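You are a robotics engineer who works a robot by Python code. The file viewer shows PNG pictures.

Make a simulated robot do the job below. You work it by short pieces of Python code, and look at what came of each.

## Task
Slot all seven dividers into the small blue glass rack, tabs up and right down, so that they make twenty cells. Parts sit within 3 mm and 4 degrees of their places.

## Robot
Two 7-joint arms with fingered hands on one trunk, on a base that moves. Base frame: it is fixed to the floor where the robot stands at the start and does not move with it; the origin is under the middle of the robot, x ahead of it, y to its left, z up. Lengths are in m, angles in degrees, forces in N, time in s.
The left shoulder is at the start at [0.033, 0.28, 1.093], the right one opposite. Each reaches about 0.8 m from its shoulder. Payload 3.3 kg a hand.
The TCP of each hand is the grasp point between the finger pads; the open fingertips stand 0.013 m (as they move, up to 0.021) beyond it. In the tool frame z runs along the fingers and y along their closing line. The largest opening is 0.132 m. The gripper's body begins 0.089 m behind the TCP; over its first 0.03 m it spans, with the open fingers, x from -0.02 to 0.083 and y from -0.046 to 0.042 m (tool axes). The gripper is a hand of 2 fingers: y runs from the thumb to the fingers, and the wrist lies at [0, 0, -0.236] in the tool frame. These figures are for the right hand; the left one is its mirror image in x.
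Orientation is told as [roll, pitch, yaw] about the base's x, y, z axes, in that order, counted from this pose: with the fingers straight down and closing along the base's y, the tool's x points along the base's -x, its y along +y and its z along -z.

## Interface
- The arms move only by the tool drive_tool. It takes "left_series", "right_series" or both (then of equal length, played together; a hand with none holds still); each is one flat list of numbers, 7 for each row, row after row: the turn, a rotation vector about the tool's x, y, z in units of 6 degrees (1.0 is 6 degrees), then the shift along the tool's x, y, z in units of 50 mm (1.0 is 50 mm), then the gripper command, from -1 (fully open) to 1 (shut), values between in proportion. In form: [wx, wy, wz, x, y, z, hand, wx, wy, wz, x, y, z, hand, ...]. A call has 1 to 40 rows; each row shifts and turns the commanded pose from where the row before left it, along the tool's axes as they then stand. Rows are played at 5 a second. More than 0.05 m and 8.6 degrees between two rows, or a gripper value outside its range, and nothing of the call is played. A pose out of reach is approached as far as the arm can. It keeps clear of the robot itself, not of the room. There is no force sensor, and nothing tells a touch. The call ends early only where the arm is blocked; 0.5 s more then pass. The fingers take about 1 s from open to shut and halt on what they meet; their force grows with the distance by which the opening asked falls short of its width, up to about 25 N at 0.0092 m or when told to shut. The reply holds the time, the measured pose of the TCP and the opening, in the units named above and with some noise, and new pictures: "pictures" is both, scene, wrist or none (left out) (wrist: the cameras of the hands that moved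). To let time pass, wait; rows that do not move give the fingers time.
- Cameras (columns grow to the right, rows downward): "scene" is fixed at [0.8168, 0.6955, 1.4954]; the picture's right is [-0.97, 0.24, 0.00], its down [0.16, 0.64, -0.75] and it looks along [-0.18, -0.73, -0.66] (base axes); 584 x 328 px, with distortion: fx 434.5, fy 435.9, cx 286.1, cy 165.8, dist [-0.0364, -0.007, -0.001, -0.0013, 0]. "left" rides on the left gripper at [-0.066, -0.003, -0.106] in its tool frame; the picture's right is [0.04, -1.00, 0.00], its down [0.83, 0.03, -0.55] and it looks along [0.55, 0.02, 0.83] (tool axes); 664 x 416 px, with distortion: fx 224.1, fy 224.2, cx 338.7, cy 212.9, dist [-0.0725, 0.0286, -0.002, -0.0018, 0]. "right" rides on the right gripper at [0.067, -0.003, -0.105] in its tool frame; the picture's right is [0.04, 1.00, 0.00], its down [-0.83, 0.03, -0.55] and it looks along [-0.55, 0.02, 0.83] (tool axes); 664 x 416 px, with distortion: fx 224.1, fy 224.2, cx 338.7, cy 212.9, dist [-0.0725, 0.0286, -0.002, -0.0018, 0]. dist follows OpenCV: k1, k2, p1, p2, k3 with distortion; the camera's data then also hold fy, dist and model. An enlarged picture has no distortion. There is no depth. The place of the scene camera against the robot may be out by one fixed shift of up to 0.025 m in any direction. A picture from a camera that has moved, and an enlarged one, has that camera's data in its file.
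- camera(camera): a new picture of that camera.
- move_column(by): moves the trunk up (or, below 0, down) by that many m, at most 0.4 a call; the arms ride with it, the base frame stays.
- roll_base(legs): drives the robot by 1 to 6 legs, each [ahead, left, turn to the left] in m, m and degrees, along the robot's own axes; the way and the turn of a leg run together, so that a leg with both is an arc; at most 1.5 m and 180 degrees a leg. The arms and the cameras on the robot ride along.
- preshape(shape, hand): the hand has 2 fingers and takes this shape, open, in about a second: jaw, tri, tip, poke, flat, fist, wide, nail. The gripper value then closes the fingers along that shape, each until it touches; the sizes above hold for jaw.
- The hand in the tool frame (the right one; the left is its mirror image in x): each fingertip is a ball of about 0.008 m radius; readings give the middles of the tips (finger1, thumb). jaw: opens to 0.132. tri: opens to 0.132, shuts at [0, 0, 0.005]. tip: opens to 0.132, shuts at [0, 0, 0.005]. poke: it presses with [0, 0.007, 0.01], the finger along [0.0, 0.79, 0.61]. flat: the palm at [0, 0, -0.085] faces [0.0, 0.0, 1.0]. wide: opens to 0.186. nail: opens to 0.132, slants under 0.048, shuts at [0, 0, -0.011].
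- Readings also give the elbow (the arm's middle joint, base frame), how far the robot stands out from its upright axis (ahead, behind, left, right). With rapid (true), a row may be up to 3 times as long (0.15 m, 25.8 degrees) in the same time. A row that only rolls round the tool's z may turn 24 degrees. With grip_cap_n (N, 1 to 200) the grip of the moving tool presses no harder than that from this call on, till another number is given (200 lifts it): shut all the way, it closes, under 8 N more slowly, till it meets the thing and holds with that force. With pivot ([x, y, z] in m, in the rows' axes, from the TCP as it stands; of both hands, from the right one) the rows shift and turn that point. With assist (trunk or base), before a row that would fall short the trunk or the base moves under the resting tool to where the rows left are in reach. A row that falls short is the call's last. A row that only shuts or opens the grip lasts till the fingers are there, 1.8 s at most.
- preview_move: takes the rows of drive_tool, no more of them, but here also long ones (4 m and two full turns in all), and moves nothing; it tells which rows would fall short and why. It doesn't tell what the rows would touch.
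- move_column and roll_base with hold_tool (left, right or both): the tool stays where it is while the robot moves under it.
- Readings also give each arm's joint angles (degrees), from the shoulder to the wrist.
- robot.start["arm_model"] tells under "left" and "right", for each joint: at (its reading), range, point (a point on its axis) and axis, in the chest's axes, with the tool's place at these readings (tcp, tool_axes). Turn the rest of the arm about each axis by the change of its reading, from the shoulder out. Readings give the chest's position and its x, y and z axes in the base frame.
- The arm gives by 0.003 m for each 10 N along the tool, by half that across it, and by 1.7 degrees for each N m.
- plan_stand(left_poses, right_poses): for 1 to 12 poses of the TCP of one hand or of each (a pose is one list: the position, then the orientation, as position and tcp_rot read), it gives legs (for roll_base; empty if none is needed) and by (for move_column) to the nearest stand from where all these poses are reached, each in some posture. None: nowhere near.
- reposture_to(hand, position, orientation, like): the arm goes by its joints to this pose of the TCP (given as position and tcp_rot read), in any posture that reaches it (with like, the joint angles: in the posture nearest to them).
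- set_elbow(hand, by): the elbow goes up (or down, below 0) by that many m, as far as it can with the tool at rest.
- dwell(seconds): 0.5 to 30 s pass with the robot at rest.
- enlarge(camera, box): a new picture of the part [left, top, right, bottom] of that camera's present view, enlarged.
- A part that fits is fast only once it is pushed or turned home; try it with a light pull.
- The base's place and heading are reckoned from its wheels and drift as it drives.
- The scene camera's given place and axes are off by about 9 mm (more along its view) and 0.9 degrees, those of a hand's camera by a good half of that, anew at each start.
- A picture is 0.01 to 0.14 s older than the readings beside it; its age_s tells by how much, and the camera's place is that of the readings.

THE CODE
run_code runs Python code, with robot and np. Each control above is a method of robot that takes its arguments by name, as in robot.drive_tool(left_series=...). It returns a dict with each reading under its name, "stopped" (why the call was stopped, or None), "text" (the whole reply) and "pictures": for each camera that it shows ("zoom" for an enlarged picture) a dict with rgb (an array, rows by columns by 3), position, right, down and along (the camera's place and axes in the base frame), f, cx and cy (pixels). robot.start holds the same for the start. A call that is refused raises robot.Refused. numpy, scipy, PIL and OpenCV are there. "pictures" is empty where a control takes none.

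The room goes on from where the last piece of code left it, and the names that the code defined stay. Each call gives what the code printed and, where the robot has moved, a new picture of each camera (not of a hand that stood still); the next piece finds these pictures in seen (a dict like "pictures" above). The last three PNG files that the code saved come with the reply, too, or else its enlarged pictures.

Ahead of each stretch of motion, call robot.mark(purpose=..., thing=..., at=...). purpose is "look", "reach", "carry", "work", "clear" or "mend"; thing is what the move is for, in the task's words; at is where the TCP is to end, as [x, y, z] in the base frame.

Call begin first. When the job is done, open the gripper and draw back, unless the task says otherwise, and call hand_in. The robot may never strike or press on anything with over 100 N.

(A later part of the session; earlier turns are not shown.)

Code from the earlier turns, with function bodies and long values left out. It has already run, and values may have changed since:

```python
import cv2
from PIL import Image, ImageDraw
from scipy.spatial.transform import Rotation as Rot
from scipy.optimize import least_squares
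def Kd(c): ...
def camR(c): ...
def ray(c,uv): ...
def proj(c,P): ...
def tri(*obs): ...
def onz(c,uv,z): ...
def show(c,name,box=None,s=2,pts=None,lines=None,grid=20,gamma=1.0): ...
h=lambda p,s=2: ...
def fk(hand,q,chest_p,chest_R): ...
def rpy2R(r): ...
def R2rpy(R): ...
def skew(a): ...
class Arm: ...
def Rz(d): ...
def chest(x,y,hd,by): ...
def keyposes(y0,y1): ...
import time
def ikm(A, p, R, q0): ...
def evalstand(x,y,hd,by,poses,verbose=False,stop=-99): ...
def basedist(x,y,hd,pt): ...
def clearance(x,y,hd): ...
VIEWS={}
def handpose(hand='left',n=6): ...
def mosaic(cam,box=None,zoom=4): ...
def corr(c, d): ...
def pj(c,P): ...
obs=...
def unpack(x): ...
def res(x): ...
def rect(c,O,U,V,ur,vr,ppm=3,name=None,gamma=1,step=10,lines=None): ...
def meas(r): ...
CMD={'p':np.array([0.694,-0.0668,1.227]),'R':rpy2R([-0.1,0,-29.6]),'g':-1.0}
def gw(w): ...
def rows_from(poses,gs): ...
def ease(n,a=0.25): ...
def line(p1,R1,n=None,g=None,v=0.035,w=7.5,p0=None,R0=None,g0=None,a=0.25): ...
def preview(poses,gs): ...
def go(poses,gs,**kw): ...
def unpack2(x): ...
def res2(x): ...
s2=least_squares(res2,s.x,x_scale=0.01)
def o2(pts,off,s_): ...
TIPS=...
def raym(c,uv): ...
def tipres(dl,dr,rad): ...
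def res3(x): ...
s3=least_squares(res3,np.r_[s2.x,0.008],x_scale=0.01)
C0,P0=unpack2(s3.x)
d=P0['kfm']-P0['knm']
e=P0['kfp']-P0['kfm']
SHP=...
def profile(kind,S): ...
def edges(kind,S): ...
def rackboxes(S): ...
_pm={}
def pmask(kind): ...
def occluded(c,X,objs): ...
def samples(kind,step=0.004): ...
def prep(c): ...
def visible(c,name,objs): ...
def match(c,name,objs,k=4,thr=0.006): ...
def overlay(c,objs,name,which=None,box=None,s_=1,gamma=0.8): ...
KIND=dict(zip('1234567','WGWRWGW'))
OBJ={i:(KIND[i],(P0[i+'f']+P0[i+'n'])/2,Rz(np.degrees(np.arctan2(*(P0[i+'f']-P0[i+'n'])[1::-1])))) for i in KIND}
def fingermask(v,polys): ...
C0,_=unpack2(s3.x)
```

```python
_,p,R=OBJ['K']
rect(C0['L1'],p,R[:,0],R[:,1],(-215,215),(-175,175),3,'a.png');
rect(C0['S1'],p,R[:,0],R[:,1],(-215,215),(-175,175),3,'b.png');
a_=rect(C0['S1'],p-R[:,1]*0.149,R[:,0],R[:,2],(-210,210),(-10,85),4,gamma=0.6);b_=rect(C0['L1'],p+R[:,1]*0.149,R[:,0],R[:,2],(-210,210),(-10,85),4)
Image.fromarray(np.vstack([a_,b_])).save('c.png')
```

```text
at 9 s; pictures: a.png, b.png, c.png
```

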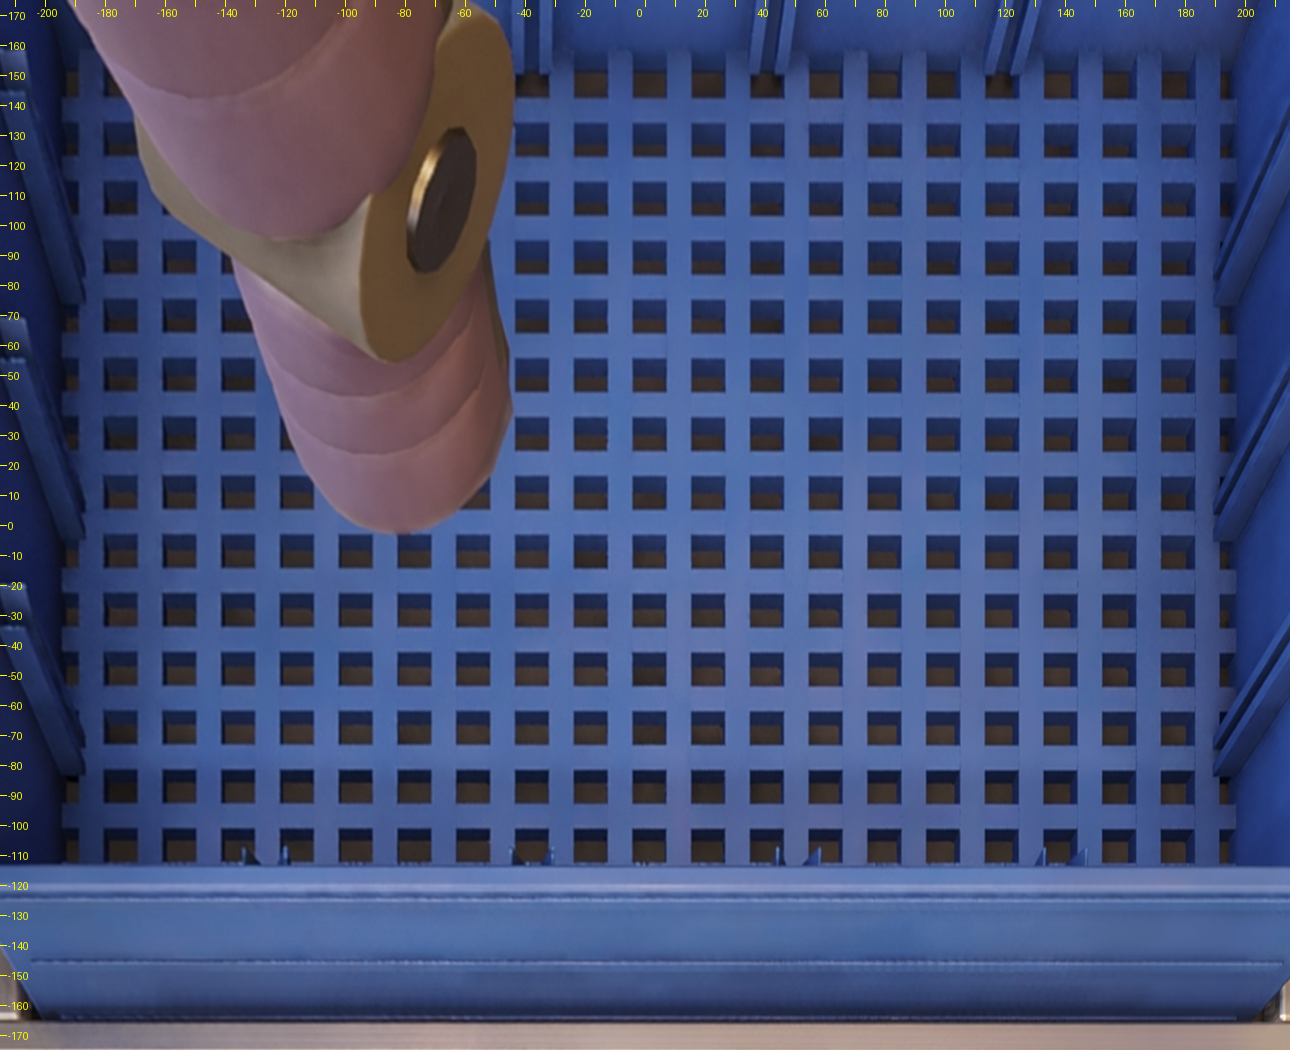

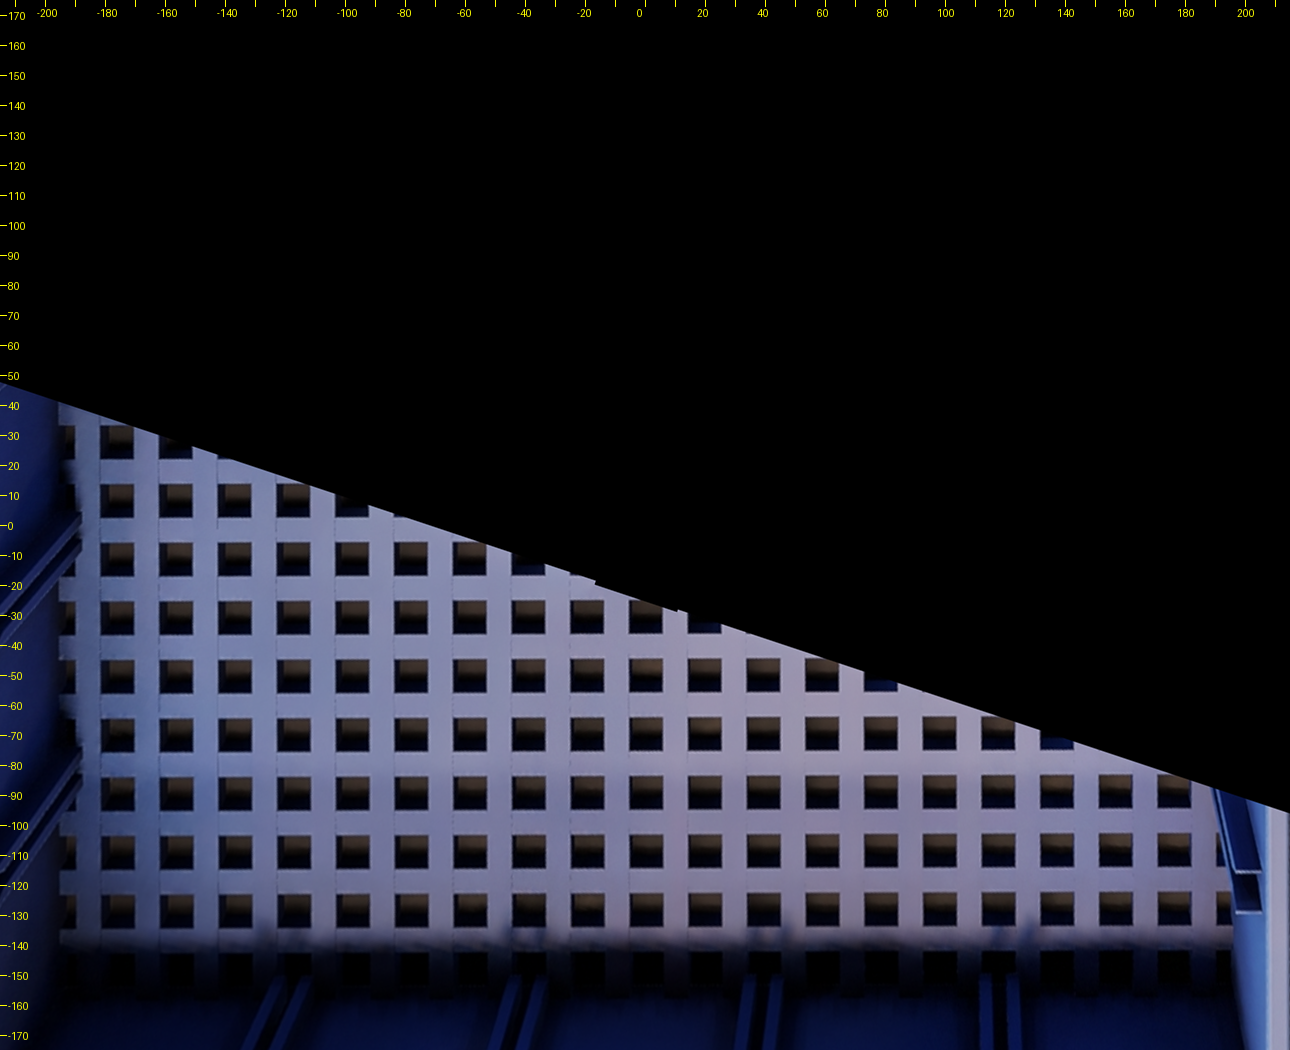

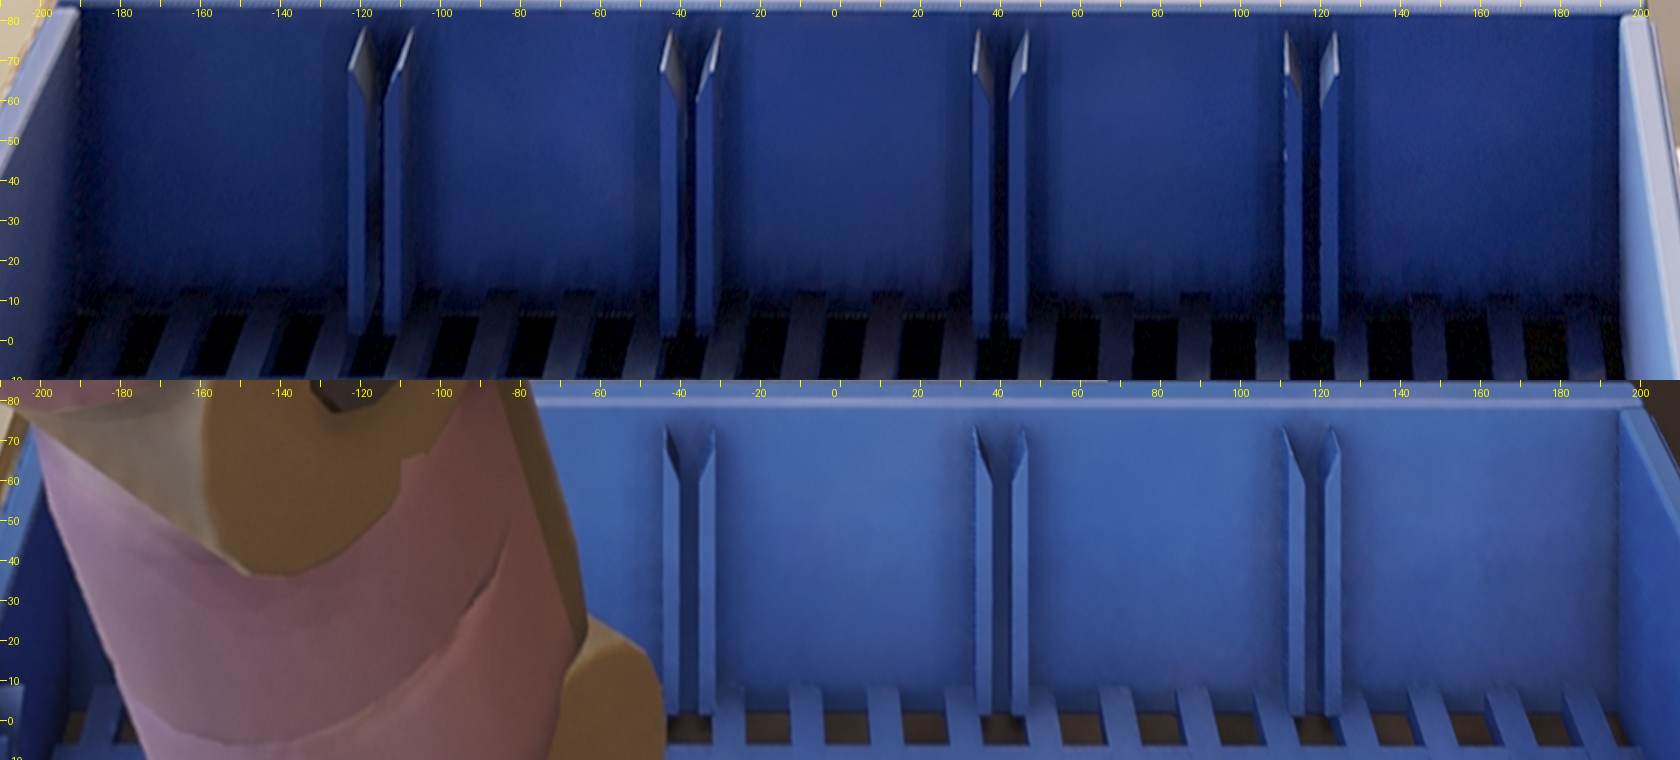

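```python
import inspect
_ec={}
def edges(kind,S):
    key=(kind,tuple(S.values()))
    if key in _ec: return _ec[key]
    if len(_ec)>500:_ec.clear()
    E=[]
    if kind!='K':
        P=profile(kind,S);Q=np.roll(P,-1,0);n=len(P);T=S['T']
        for t in (-T,T): E.append(np.stack([np.c_[P[:,0],np.full(n,t),P[:,1]],np.c_[Q[:,0],np.full(n,t),Q[:,1]]],1))
        E.append(np.stack([np.c_[P[:,0],np.full(n,-T),P[:,1]],np.c_[P[:,0],np.full(n,T),P[:,1]]],1))
        _ec[key]=np.concatenate(E)/1000;return _ec[key]
    a,b,wt,fd=S['a'],S['b'],S['wt'],S['fd']
    for i in range(-9,10):
        for j in range(-8,8):
            u,v=i*S['gp']+S['ou'],(j+.5)*S['gv']+S['ov'];hu,hv=S['hu'],S['hv']
            c=[(u-hu,v-hv,0),(u+hu,v-hv,0),(u+hu,v+hv,0),(u-hu,v+hv,0)]
            E+=[(c[k],c[(k+1)%4]) for k in range(4)]
    for A,B in [(a,b),(a+wt,b+wt)]:
        c=[(-A,-B,fd),(A,-B,fd),(A,B,fd),(-A,B,fd)];E+=[(c[k],c[(k+1)%4]) for k in range(4)]
    p=S['pit'];zt=fd-S['rt'];zc=zt-S['rc']
    for ax,offs,W in [(0,[-p,0,p],a),(1,[-1.5*p,-.5*p,.5*p,1.5*p],b)]:
        for o in offs:
            for sg in(-1,1):
                f=(lambda d,l,z:(sg*(W-d),o+l,z)) if ax==0 else (lambda d,l,z:(o+l,sg*(W-d),z))
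                for e in(-1,1):
                    d=S['rd'];g=e*S['rg'];ro=e*S['ro']
                    E+=[(f(d,g,0),f(d,g,zc)),(f(d,ro,0),f(d,ro,zt)),(f(d,g,zc),f(d,ro*0.93,zt)),(f(d,ro*.96,zt),f(0,ro*.96,zt))]
    _ec[key]=np.array(E,float)/1000;return _ec[key]
def samples(kind,step=0.004):
    E=edges(kind,SHP);I=[];T=[]
    for i,e in enumerate(E):
        L=np.linalg.norm(e[1]-e[0]);n=max(1,int(L/step)) if not(kind=='K' and i<19*16*4) else 1
        I+=[i]*n;T+=list((np.arange(n)+.5)/n)
    return np.array(I),np.array(T)
SHP.update(ou=0.,ov=0.,rt=4.,rc=8.,ro=6.5,fd=70.,a=195.,b=156.,wt=8.)
OBJ['K']=('K',OBJ['K'][1]+[0.0005,0,0.002],OBJ['K'][2])
MOUNT={'left':s3.x[:6].copy(),'right':s3.x[6:12].copy(),'scene':s3.x[12:18].copy()}
VD={}
def rv(v):
    t=np.linalg.norm(v)
    if t<1e-12: return np.eye(3)
    K=skew(v/t);return np.eye(3)+np.sin(t)*K+(1-np.cos(t))*K@K
def camof(v,mount=None,vd=None):
    c=VIEWS[v]
    if 'R' not in c: c['R']=camR(c)
    d=MOUNT[c['cam']] if mount is None else mount;e=VD.get(v,np.zeros(6)) if vd is None else vd
    o=dict(c);pos=np.array(c['position'])+c['R'].T@d[:3];R2=rv(d[3:]).T@c['R']
    tp=c['tool'][0] if 'tool' in c else pos;Q=rv(e[3:])
    o['position']=tp+e[:3]+Q@(pos-tp);o['right'],o['down'],o['along']=R2@Q.T;return o
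def moved(ob,d): return (ob[0],ob[1]+ob[2]@d[:3],ob[2]@rv(d[3:]))
def fit(vobjs,fobj=(),fmount=(),fview=(),fshape=(),ks=(6,4,3,2.5),level=(),tips=False,vsig=(0.0005,0.1),sig=0.8,osig=None,verbose=True,extra=None):
    # vobjs: {view:{name:key in OBJ}}
    for k in ks:
        M=[]
        for v,nms in vobjs.items():
            c=camof(v);objs={n:OBJ[n] for n in nms}
            for n in nms:
                if n.startswith('~'): continue
                I,T,uv,nn=match(c,n,objs,k)
                if len(I): M.append((v,n,I,T,uv,nn))
        keys=[('o',n) for n in fobj]+[('m',n) for n in fmount]+[('v',n) for n in fview];nx=6*len(keys)+len(fshape)
        def un(x):
            O=dict(OBJ);Mo=dict(MOUNT);V={v:VD.get(v,np.zeros(6)) for v in vobjs};S=dict(SHP)
            for j,(t,n) in enumerate(keys):
                d=x[6*j:6*j+6]
                if t=='o':O[n]=moved(OBJ[n],d)
                elif t=='m':Mo[n]=MOUNT[n]+d
                else:V[n]=V[n]+d
            for j,n in enumerate(fshape):S[n]+=x[6*len(keys)+j]*1000
            return O,Mo,V,S
        def f(x):
            O,Mo,V,S=un(x);C={v:camof(v,Mo[VIEWS[v]['cam']],V[v]) for v in vobjs};r=[];pr=[]
            for v,n,I,T,uv,nn in M:
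                kind,p,R=O[n];E=edges(kind,S);X=(E[I,0]+(E[I,1]-E[I,0])*T[:,None])@R.T+p
                r.append(((pj(C[v],X)-uv)*nn).sum(1))
            for n in fview: pr+=list(V[n]/np.array([vsig[0]]*3+[np.radians(vsig[1])]*3))
            for n in fmount: pr+=list(Mo[n]/0.015)
            for n in level: pr+=[O[n][2][2,0]/0.0005]+([O[n][2][2,1]/0.0005] if n=='K' else [])
            if tips: pr+=list(tipres(Mo['left'],Mo['right'],0.0086)*0.5)
            if extra: pr+=list(extra(O,Mo,V,S))
            pr+=list(x/0.02)
            return np.concatenate(r),np.array(pr)
        x=np.zeros(nx);r0,p0=f(x);J=np.zeros((len(r0),nx));Jp=np.zeros((len(p0),nx))
        for j in range(nx):
            x1=x.copy();x1[j]=1e-5;a_,b_=f(x1);J[:,j]=(a_-r0)/1e-5;Jp[:,j]=(b_-p0)/1e-5
        for it in range(8):
            r_=r0+J@x;w=1/(1+(r_/max(sig,k*0.25))**2)/(sig*3)**2
            Hh=J.T@(J*w[:,None])+Jp.T@Jp;x=-np.linalg.solve(Hh,J.T@(w*r0)+Jp.T@p0)
        r_=f(x)[0];O,Mo,V,S=un(x);OBJ.update(O);MOUNT.update(Mo);VD.update(V);SHP.update(S)
    if verbose:
        o=0;s_=''
        for v,n,I,*_ in M: s_+=f' {v}/{n}:{len(I)},{np.median(np.abs(r_[o:o+len(I)])):.2f}';o+=len(I)
        print(s_)
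    return np.sqrt(np.diag(np.linalg.inv(Hh)))
def eul(R): return Rot.from_matrix(R).as_euler('xyz',degrees=True)
ALL=list('1234567K')
t=time.time()
sd=fit({v:ALL for v in ['L1','L2','S1','R1']},fobj=ALL,fmount=['left','right','scene'],fview=['L1','L2'],fshape=['fd','gp','gv'],ks=(8,6,4),level=ALL,tips=True)
sd=fit({v:ALL for v in ['L1','L2','S1','R1']},fobj=ALL,fmount=['left','right','scene'],fview=['L1','L2'],fshape=[k for k in SHP if k not in('pit',)],ks=(4,3,3,2.5),level=ALL,tips=True)
print(time.time()-t);print({k:round(v,2) for k,v in SHP.items()});print(MOUNT);print(VD)
for n in ALL: print(n,OBJ[n][1],eul(OBJ[n][2]).round(2))
overlay(camof('L1'),OBJ,'a.png');overlay(camof('L2'),OBJ,'b.png',box=[400,100,1650,900],s_=1.5)
```

```text
L1/1:336,0.35 L1/2:420,0.28 L1/3:329,0.38 L1/4:333,0.21 L1/5:278,0.42 L1/6:286,0.24 L1/7:219,0.54 L1/K:2094,0.33 L2/1:295,0.52 L2/2:393,0.24 L2/3:328,0.33 L2/4:379,0.19 L2/5:334,0.43 L2/6:415,0.28 L2/7:224,0.36 S1/1:339,0.39 S1/2:326,0.19 S1/3:219,0.50 S1/4:251,0.15 S1/5:205,0.54 S1/6:311,0.34 S1/7:199,0.33 S1/K:1262,0.22 R1/1:262,0.42 R1/2:330,0.26 R1/3:311,0.40 R1/4:386,0.24 R1/5:330,0.23 R1/6:344,0.14 R1/7:272,0.30 R1/K:624,0.35
 L1/1:331,0.23 L1/2:402,0.18 L1/3:322,0.16 L1/4:324,0.29 L1/5:264,0.20 L1/6:274,0.28 L1/7:211,0.15 L1/K:2037,0.21 L2/1:276,0.28 L2/2:387,0.34 L2/3:314,0.12 L2/4:372,0.34 L2/5:329,0.34 L2/6:403,0.21 L2/7:221,0.31 S1/1:342,0.24 S1/2:324,0.12 S1/3:226,0.36 S1/4:257,0.06 S1/5:212,0.44 S1/6:308,0.24 S1/7:200,0.26 S1/K:1245,0.27 R1/1:259,0.23 R1/2:319,0.22 R1/3:306,0.29 R1/4:381,0.18 R1/5:324,0.14 R1/6:338,0.16 R1/7:264,0.14 R1/K:621,0.25
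11.100497245788574
{'LL': np.float64(193.99), 'LS': np.float64(155.1), 'H': np.float64(59.85), 'T': np.float64(2.1), 'sw': np.float64(2.5), 'cw': np.float64(2.91), 'ch': np.float64(6.19), 'tb': np.float64(20.0), 'tt': np.float64(15.1), 'th': np.float64(12.04), 'sd': np.float64(30.44), 'pit': 78, 'a': np.float64(195.29), 'b': np.float64(155.9), 'wt': np.float64(8.1), 'fd': np.float64(71.39), 'gp': np.float64(19.53), 'hu': np.float64(5.6), 'hv': np.float64(5.56), 'rg': np.float64(2.36), 'ro': np.float64(6.58), 'rd': np.float64(8.17), 'rt': np.float64(4.19), 'rc': np.float64(8.53), 'gv': np.float64(19.49), 'ou': np.float64(0.12), 'ov': np.float64(0.22)}
{'left': array([ 0.0049,  0.0037, -0.0099, -0.0044, -0.0016, -0.0009]), 'right': array([ 0.0021, -0.0019,  0.0147,  0.0103, -0.0096, -0.0051]), 'scene': array([-0.0033, -0.004 ,  0.0175, -0.0021, -0.0078, -0.0148])}
{'L1': array([ 0.0007,  0.0008, -0.0002,  0.0015, -0.0015,  0.0003]), 'L2': array([-0.    , -0.0004,  0.0006, -0.0005, -0.0012,  0.0006]), 'S1': array([0., 0., 0., 0., 0., 0.]), 'R1': array([0., 0., 0., 0., 0., 0.])}
1 [0.7706 0.0965 0.8512] [ 0.06 -0.    5.63]
2 [0.774  0.0606 0.8512] [-0.01 -0.    5.63]
3 [0.7776 0.0248 0.8512] [-0.03  0.    5.63]
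4 [ 0.7811 -0.0111  0.8513] [-0.02  0.    5.62]
5 [ 0.7848 -0.0469  0.8512] [0.02 0.   5.63]
6 [ 0.7883 -0.0827  0.8512] [-0.02  0.    5.62]
7 [ 0.7918 -0.1186  0.851 ] [-0.1   0.    5.62]
K [0.7468 0.3372 0.7906] [-0.01  0.01  5.62]
at 9 s; pictures: a.png, b.png
```

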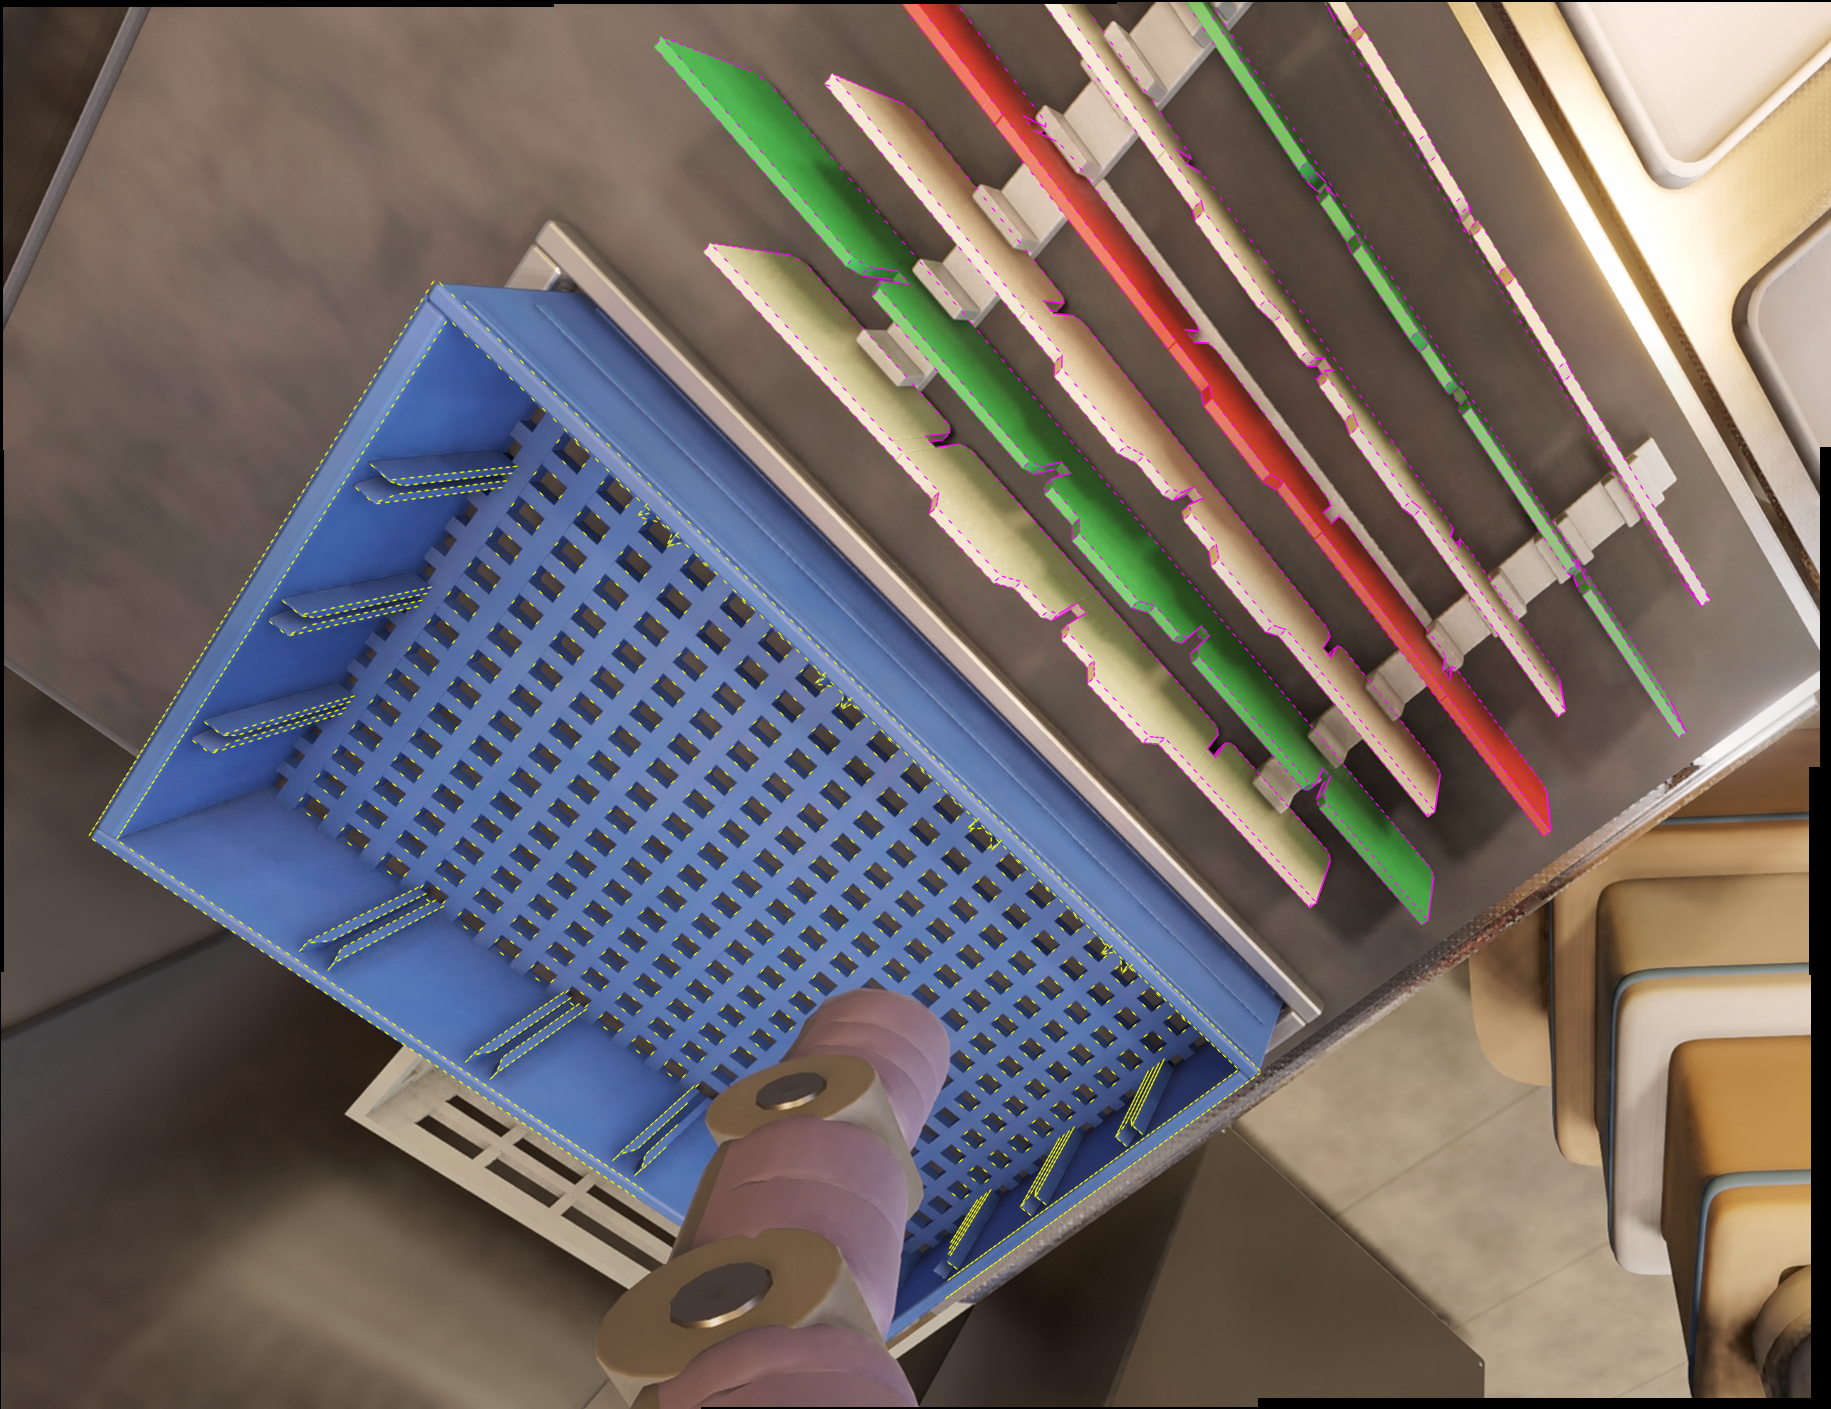

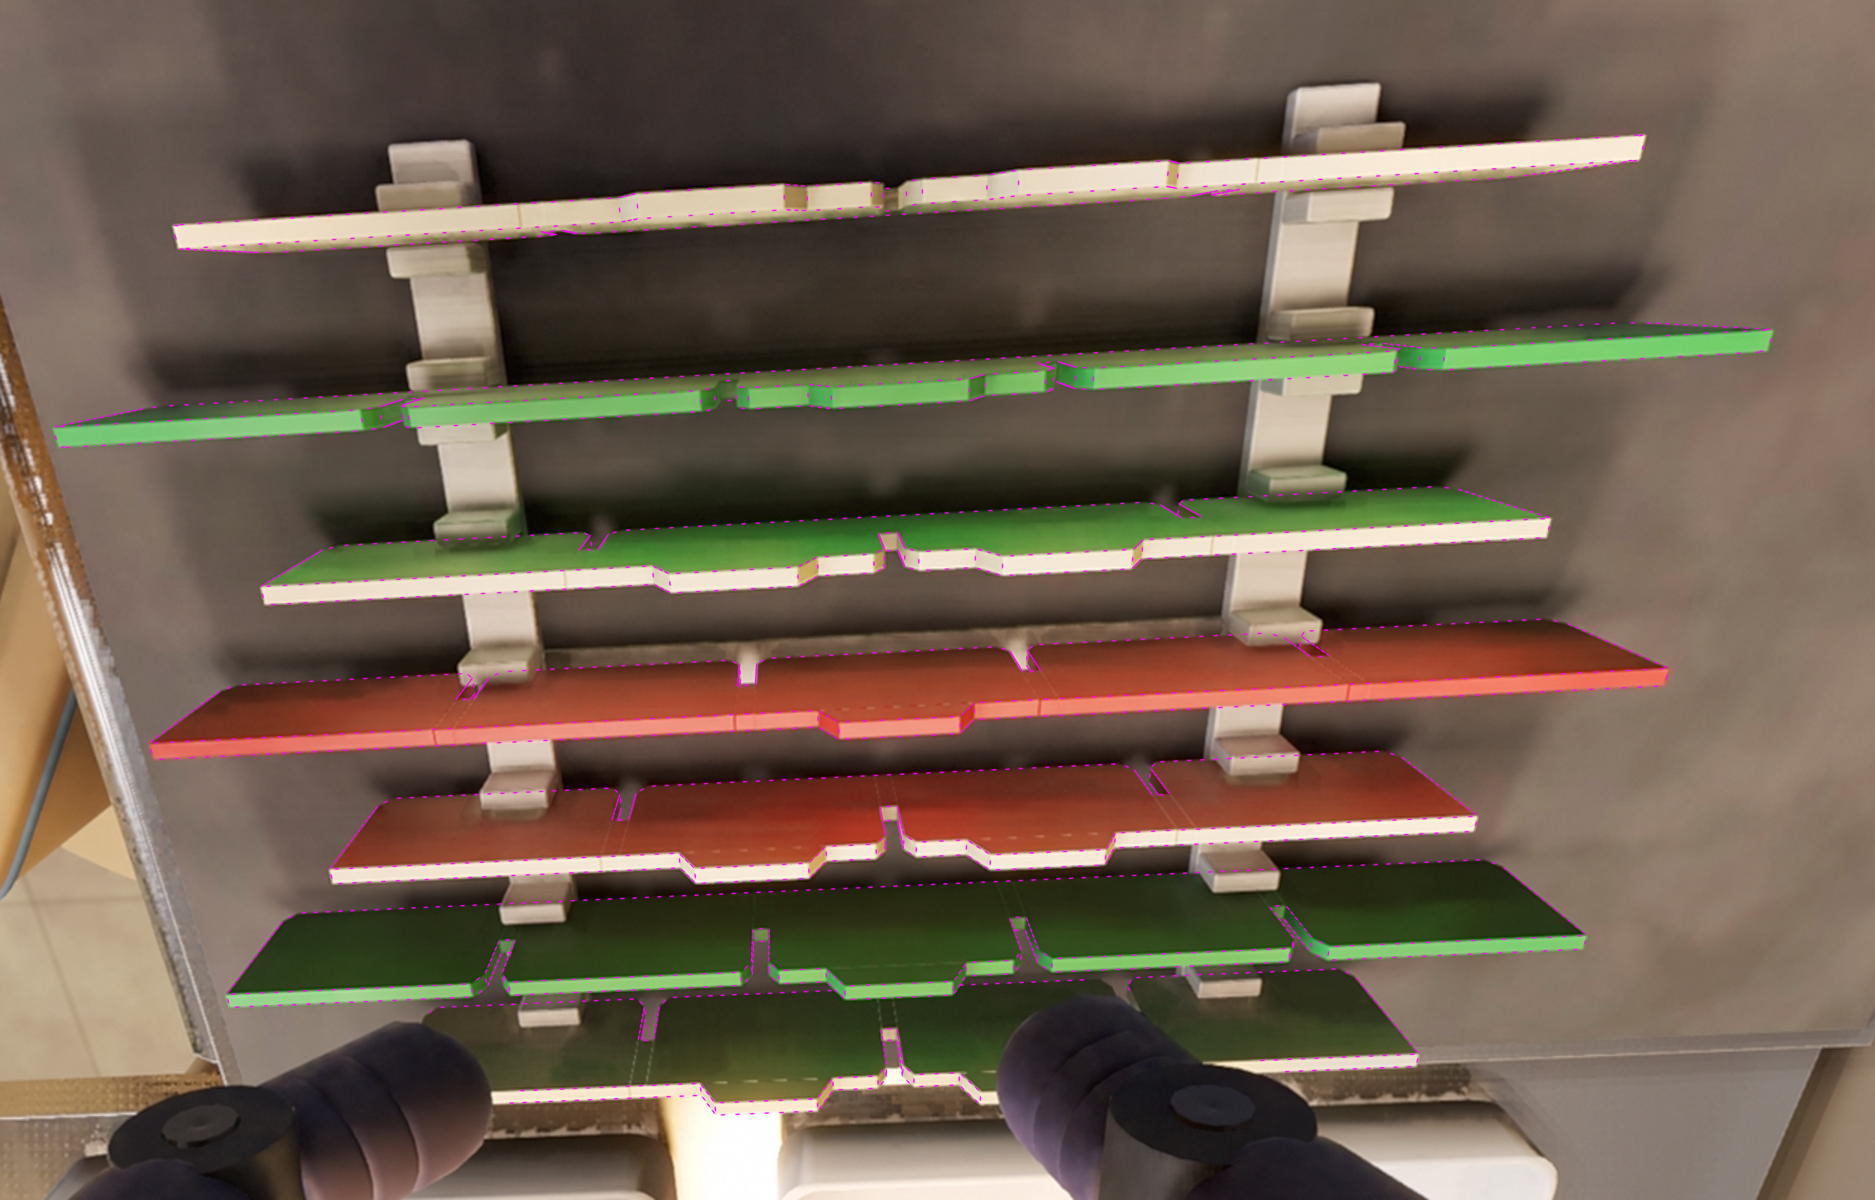

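```python
SHP.update(ou=0.,ov=0.)
CMD['p']=CMD['p']+np.array([0.001,0.001,-0.0003])
_,p,R=OBJ['2']
ps,gs=line(p+[0,0,0.05],rpy2R([0,0,185.5]),g=gw(0.020),a=0.2,w=8.2)
r=go(ps,gs)
VIEWS['L3']=mosaic('left',[0,0,664,290],3);VIEWS['L3']['tool']=meas(r)
show(VIEWS['L3'],'a.png',s=0.8,grid=100)
z=robot.enlarge(camera='scene',box=[170,100,310,230])['pictures']['zoom'];show(z,'b.png',s=2,grid=0,gamma=0.7)
z=robot.enlarge(camera='right',box=[480,60,640,200])['pictures']['zoom'];show(z,'c.png',s=2,grid=0,gamma=0.7)
```

```text
t 13.4 stopped None pos [0.7714 0.0604 0.9037] rpy [0.1, -0.1, -174.3] w 0.0194 | err mm [-2.6 -0.2  2.5] deg [-0.11  0.09  0.2 ]
   q [94.4, 38.9, -118.8, 84.3, -64.0, 5.4, 81.1] chest [0.2384, -0.035, 1.2922] base [0.2301, -0.0311, -29.4] tips [[-0.0003, 0.018, 0.0047], [0.0, -0.019, 0.0051]]
at 13 s; pictures: scene, left, a.png, b.png, c.png
```

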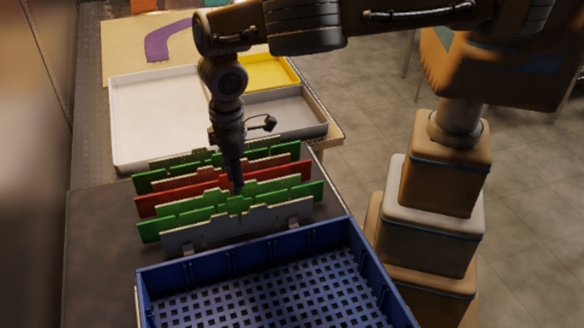

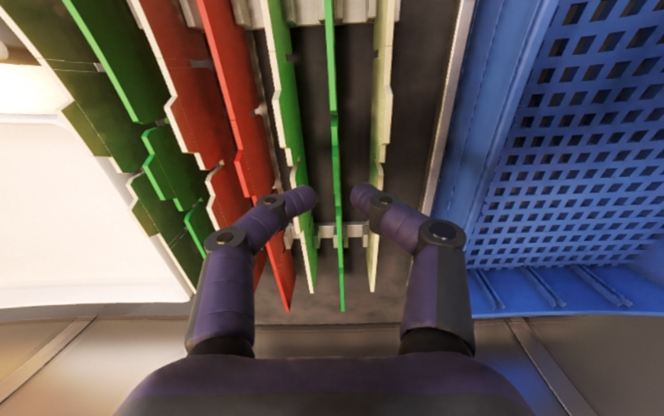

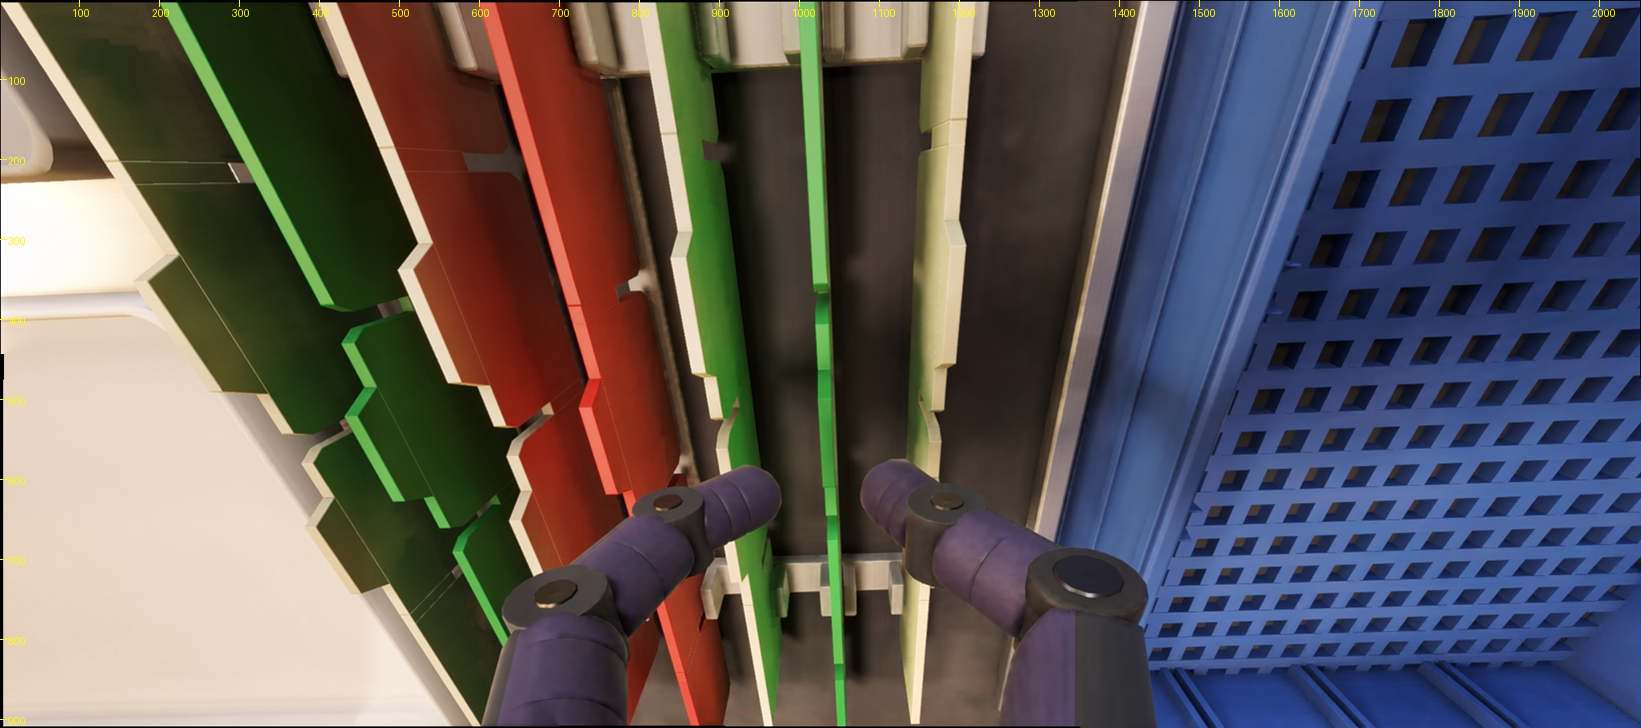

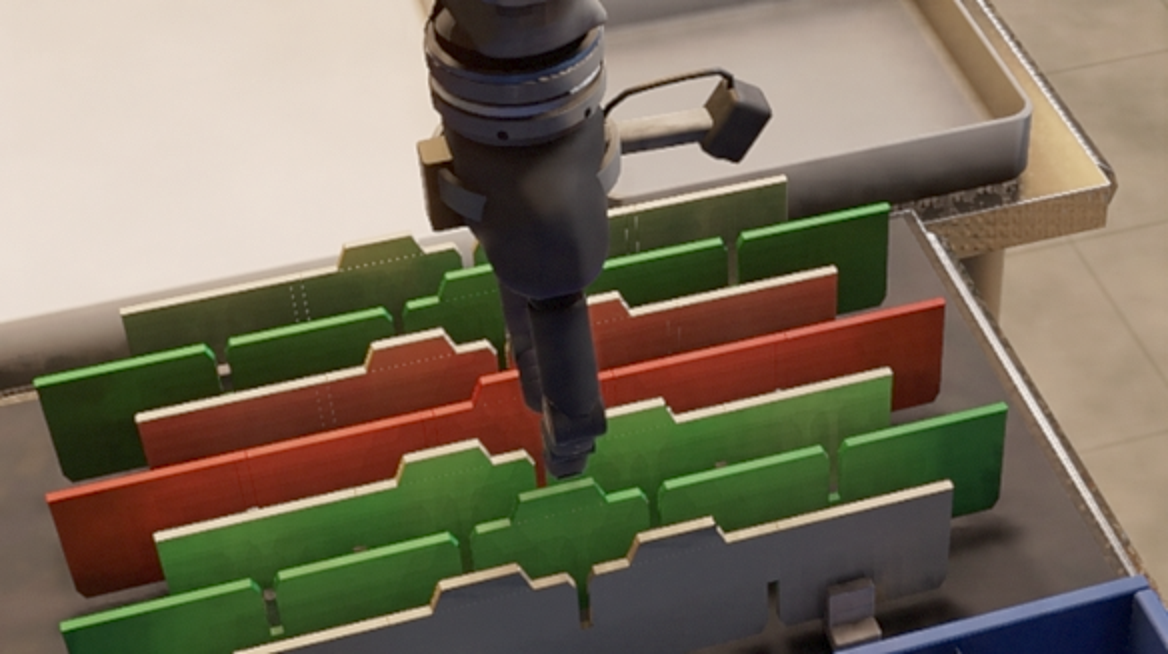

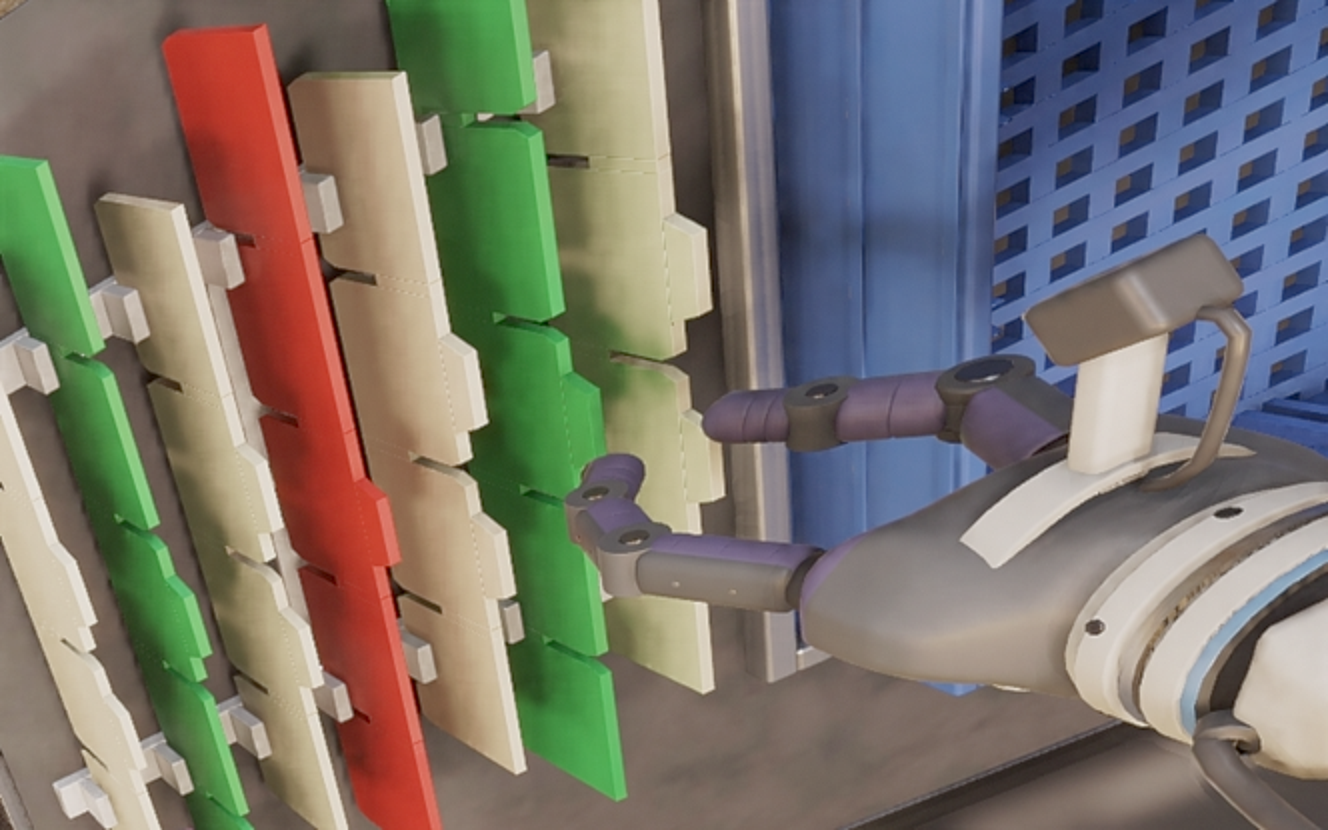

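```python
def handmask(v,w=0.018,grow=0.0135):
    c=camof(v);p,R=VIEWS[v]['tool'];m=np.zeros(c['rgb'].shape[:2],np.uint8)
    ch=[[(0,w,0.005),(0,(w+0.0175)*0.96,-0.010),(0,0.056,-0.04),(0,0.035,-0.085)],[(0,-w,0.005),(0,-(w+0.009),-0.014),(0,-0.054,-0.04),(0,-0.035,-0.085)]]
    for f_ in ch:
        for j,(a_,b_) in enumerate(zip(f_[:-1],f_[1:])):
            for s_ in np.linspace(0,1,12):
                X=p+R@(np.array(a_)*(1-s_)+np.array(b_)*s_);d=(X-c['position'])@c['along'];uv=pj(c,X)[0]
                rr=(0.0095+0.004*s_) if j==0 else grow+0.003*j
                cv2.circle(m,tuple(uv.astype(int)),int(rr*c['f']/d),1,-1)
    VIEWS[v]['mask']=m;VIEWS[v].pop('g',None);prep(VIEWS[v])
handmask('L3')
fit({'L3':ALL},fview=['L3'],ks=(12,8,5,3),vsig=(0.003,0.5));print(VD['L3'][:3]*1000,np.degrees(VD['L3'][3:]))
TIPS+=[('L3',[-0.0003,0.018,0.0047],o2([(747,465),(765,471),(777,484),(781,498),(776,513),(765,523)],(0,0),0.8)),('L3',[0,-0.019,0.0051],o2([(897,459),(880,463),(867,475),(861,494),(865,512)],(0,0),0.8))]
sd=fit({v:ALL for v in ['L1','L2','L3','S1','R1']},fobj=ALL,fmount=['left','right','scene'],fview=['L1','L2','L3'],ks=(3,2.5),level=ALL,tips=True)
print(MOUNT)
for v in VD: print(v,VD[v][:3]*1000,np.degrees(VD[v][3:]))
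for n in ALL: print(n,OBJ[n][1],eul(OBJ[n][2]).round(2))
print(tipres(MOUNT['left'],MOUNT['right'],0.0086).round(1))
c=camof('L3');overlay(c,OBJ,'a.png',s_=0.8)
p,R=meas(r)
rect(c,p,R[:,1],-R[:,2],(-80,80),(-30,70),8,'b.png',gamma=0.6);
```

```text
L3/1:188,0.16 L3/2:263,0.45 L3/3:231,0.18 L3/4:180,0.44 L3/5:152,0.39 L3/6:114,0.23 L3/7:131,0.28 L3/K:680,0.17
[ 0.5469 -2.1833 -0.7617] [-0.1749 -0.0675  0.0017]
 L1/1:330,0.21 L1/2:402,0.19 L1/3:322,0.16 L1/4:324,0.29 L1/5:263,0.18 L1/6:275,0.27 L1/7:212,0.14 L1/K:2031,0.20 L2/1:276,0.28 L2/2:387,0.33 L2/3:314,0.11 L2/4:372,0.34 L2/5:329,0.32 L2/6:403,0.21 L2/7:221,0.31 L3/1:186,0.20 L3/2:254,0.43 L3/3:227,0.16 L3/4:179,0.42 L3/5:152,0.40 L3/6:112,0.24 L3/7:132,0.24 L3/K:676,0.16 S1/1:342,0.26 S1/2:324,0.12 S1/3:226,0.39 S1/4:257,0.08 S1/5:212,0.46 S1/6:310,0.24 S1/7:200,0.27 S1/K:1239,0.27 R1/1:259,0.22 R1/2:318,0.24 R1/3:306,0.32 R1/4:381,0.18 R1/5:324,0.14 R1/6:338,0.16 R1/7:264,0.12 R1/K:622,0.26
{'left': array([ 0.0045,  0.0034, -0.0096, -0.0048, -0.0012, -0.0033]), 'right': array([ 0.0023, -0.0019,  0.0148,  0.0101, -0.0086, -0.0071]), 'scene': array([-0.0013, -0.0032,  0.0174, -0.0017, -0.0094, -0.0163])}
L1 [ 0.2426  0.9487 -0.0098] [ 0.0325 -0.0595  0.0189]
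L2 [0.0137 0.1501 0.8455] [ 0.0018 -0.1075  0.0303]
S1 [0. 0. 0.] [0. 0. 0.]
R1 [0. 0. 0.] [0. 0. 0.]
L3 [ 0.037  -1.085  -0.4555] [-0.1093 -0.0427  0.0013]
1 [0.77   0.0972 0.851 ] [ 0.06 -0.    5.75]
2 [0.7735 0.0613 0.851 ] [-0.01 -0.    5.75]
3 [0.7772 0.0255 0.8509] [-0.02 -0.    5.75]
4 [ 0.7807 -0.0103  0.8511] [-0.03  0.01  5.75]
5 [ 0.7845 -0.0462  0.8509] [0.03 0.   5.75]
6 [ 0.7881 -0.082   0.851 ] [-0.02  0.    5.75]
7 [ 0.7917 -0.1179  0.8509] [-0.1   0.01  5.76]
K [0.7457 0.338  0.7904] [0.02 0.01 5.75]
[ 0.4 -0.  -0.7 -0.2 -0.5 -1.  -2.3  2.1  2.3  2.3  2.2  2.   1.4  0.9 -1.9 -2.2 -2.  -1.5 -1.1 -0.8 -0.3  0.  -1.4 -0.7  0.4  0.7  0.6 -0.6  0.9  1.7  1.5
  1.1  0.5 -1.3 -1.2 -0.5  0.4 -0.2 -1.1 -0.2 -1.6 -2.5 -2.1 -0.5]
at 13 s; pictures: a.png, b.png
```

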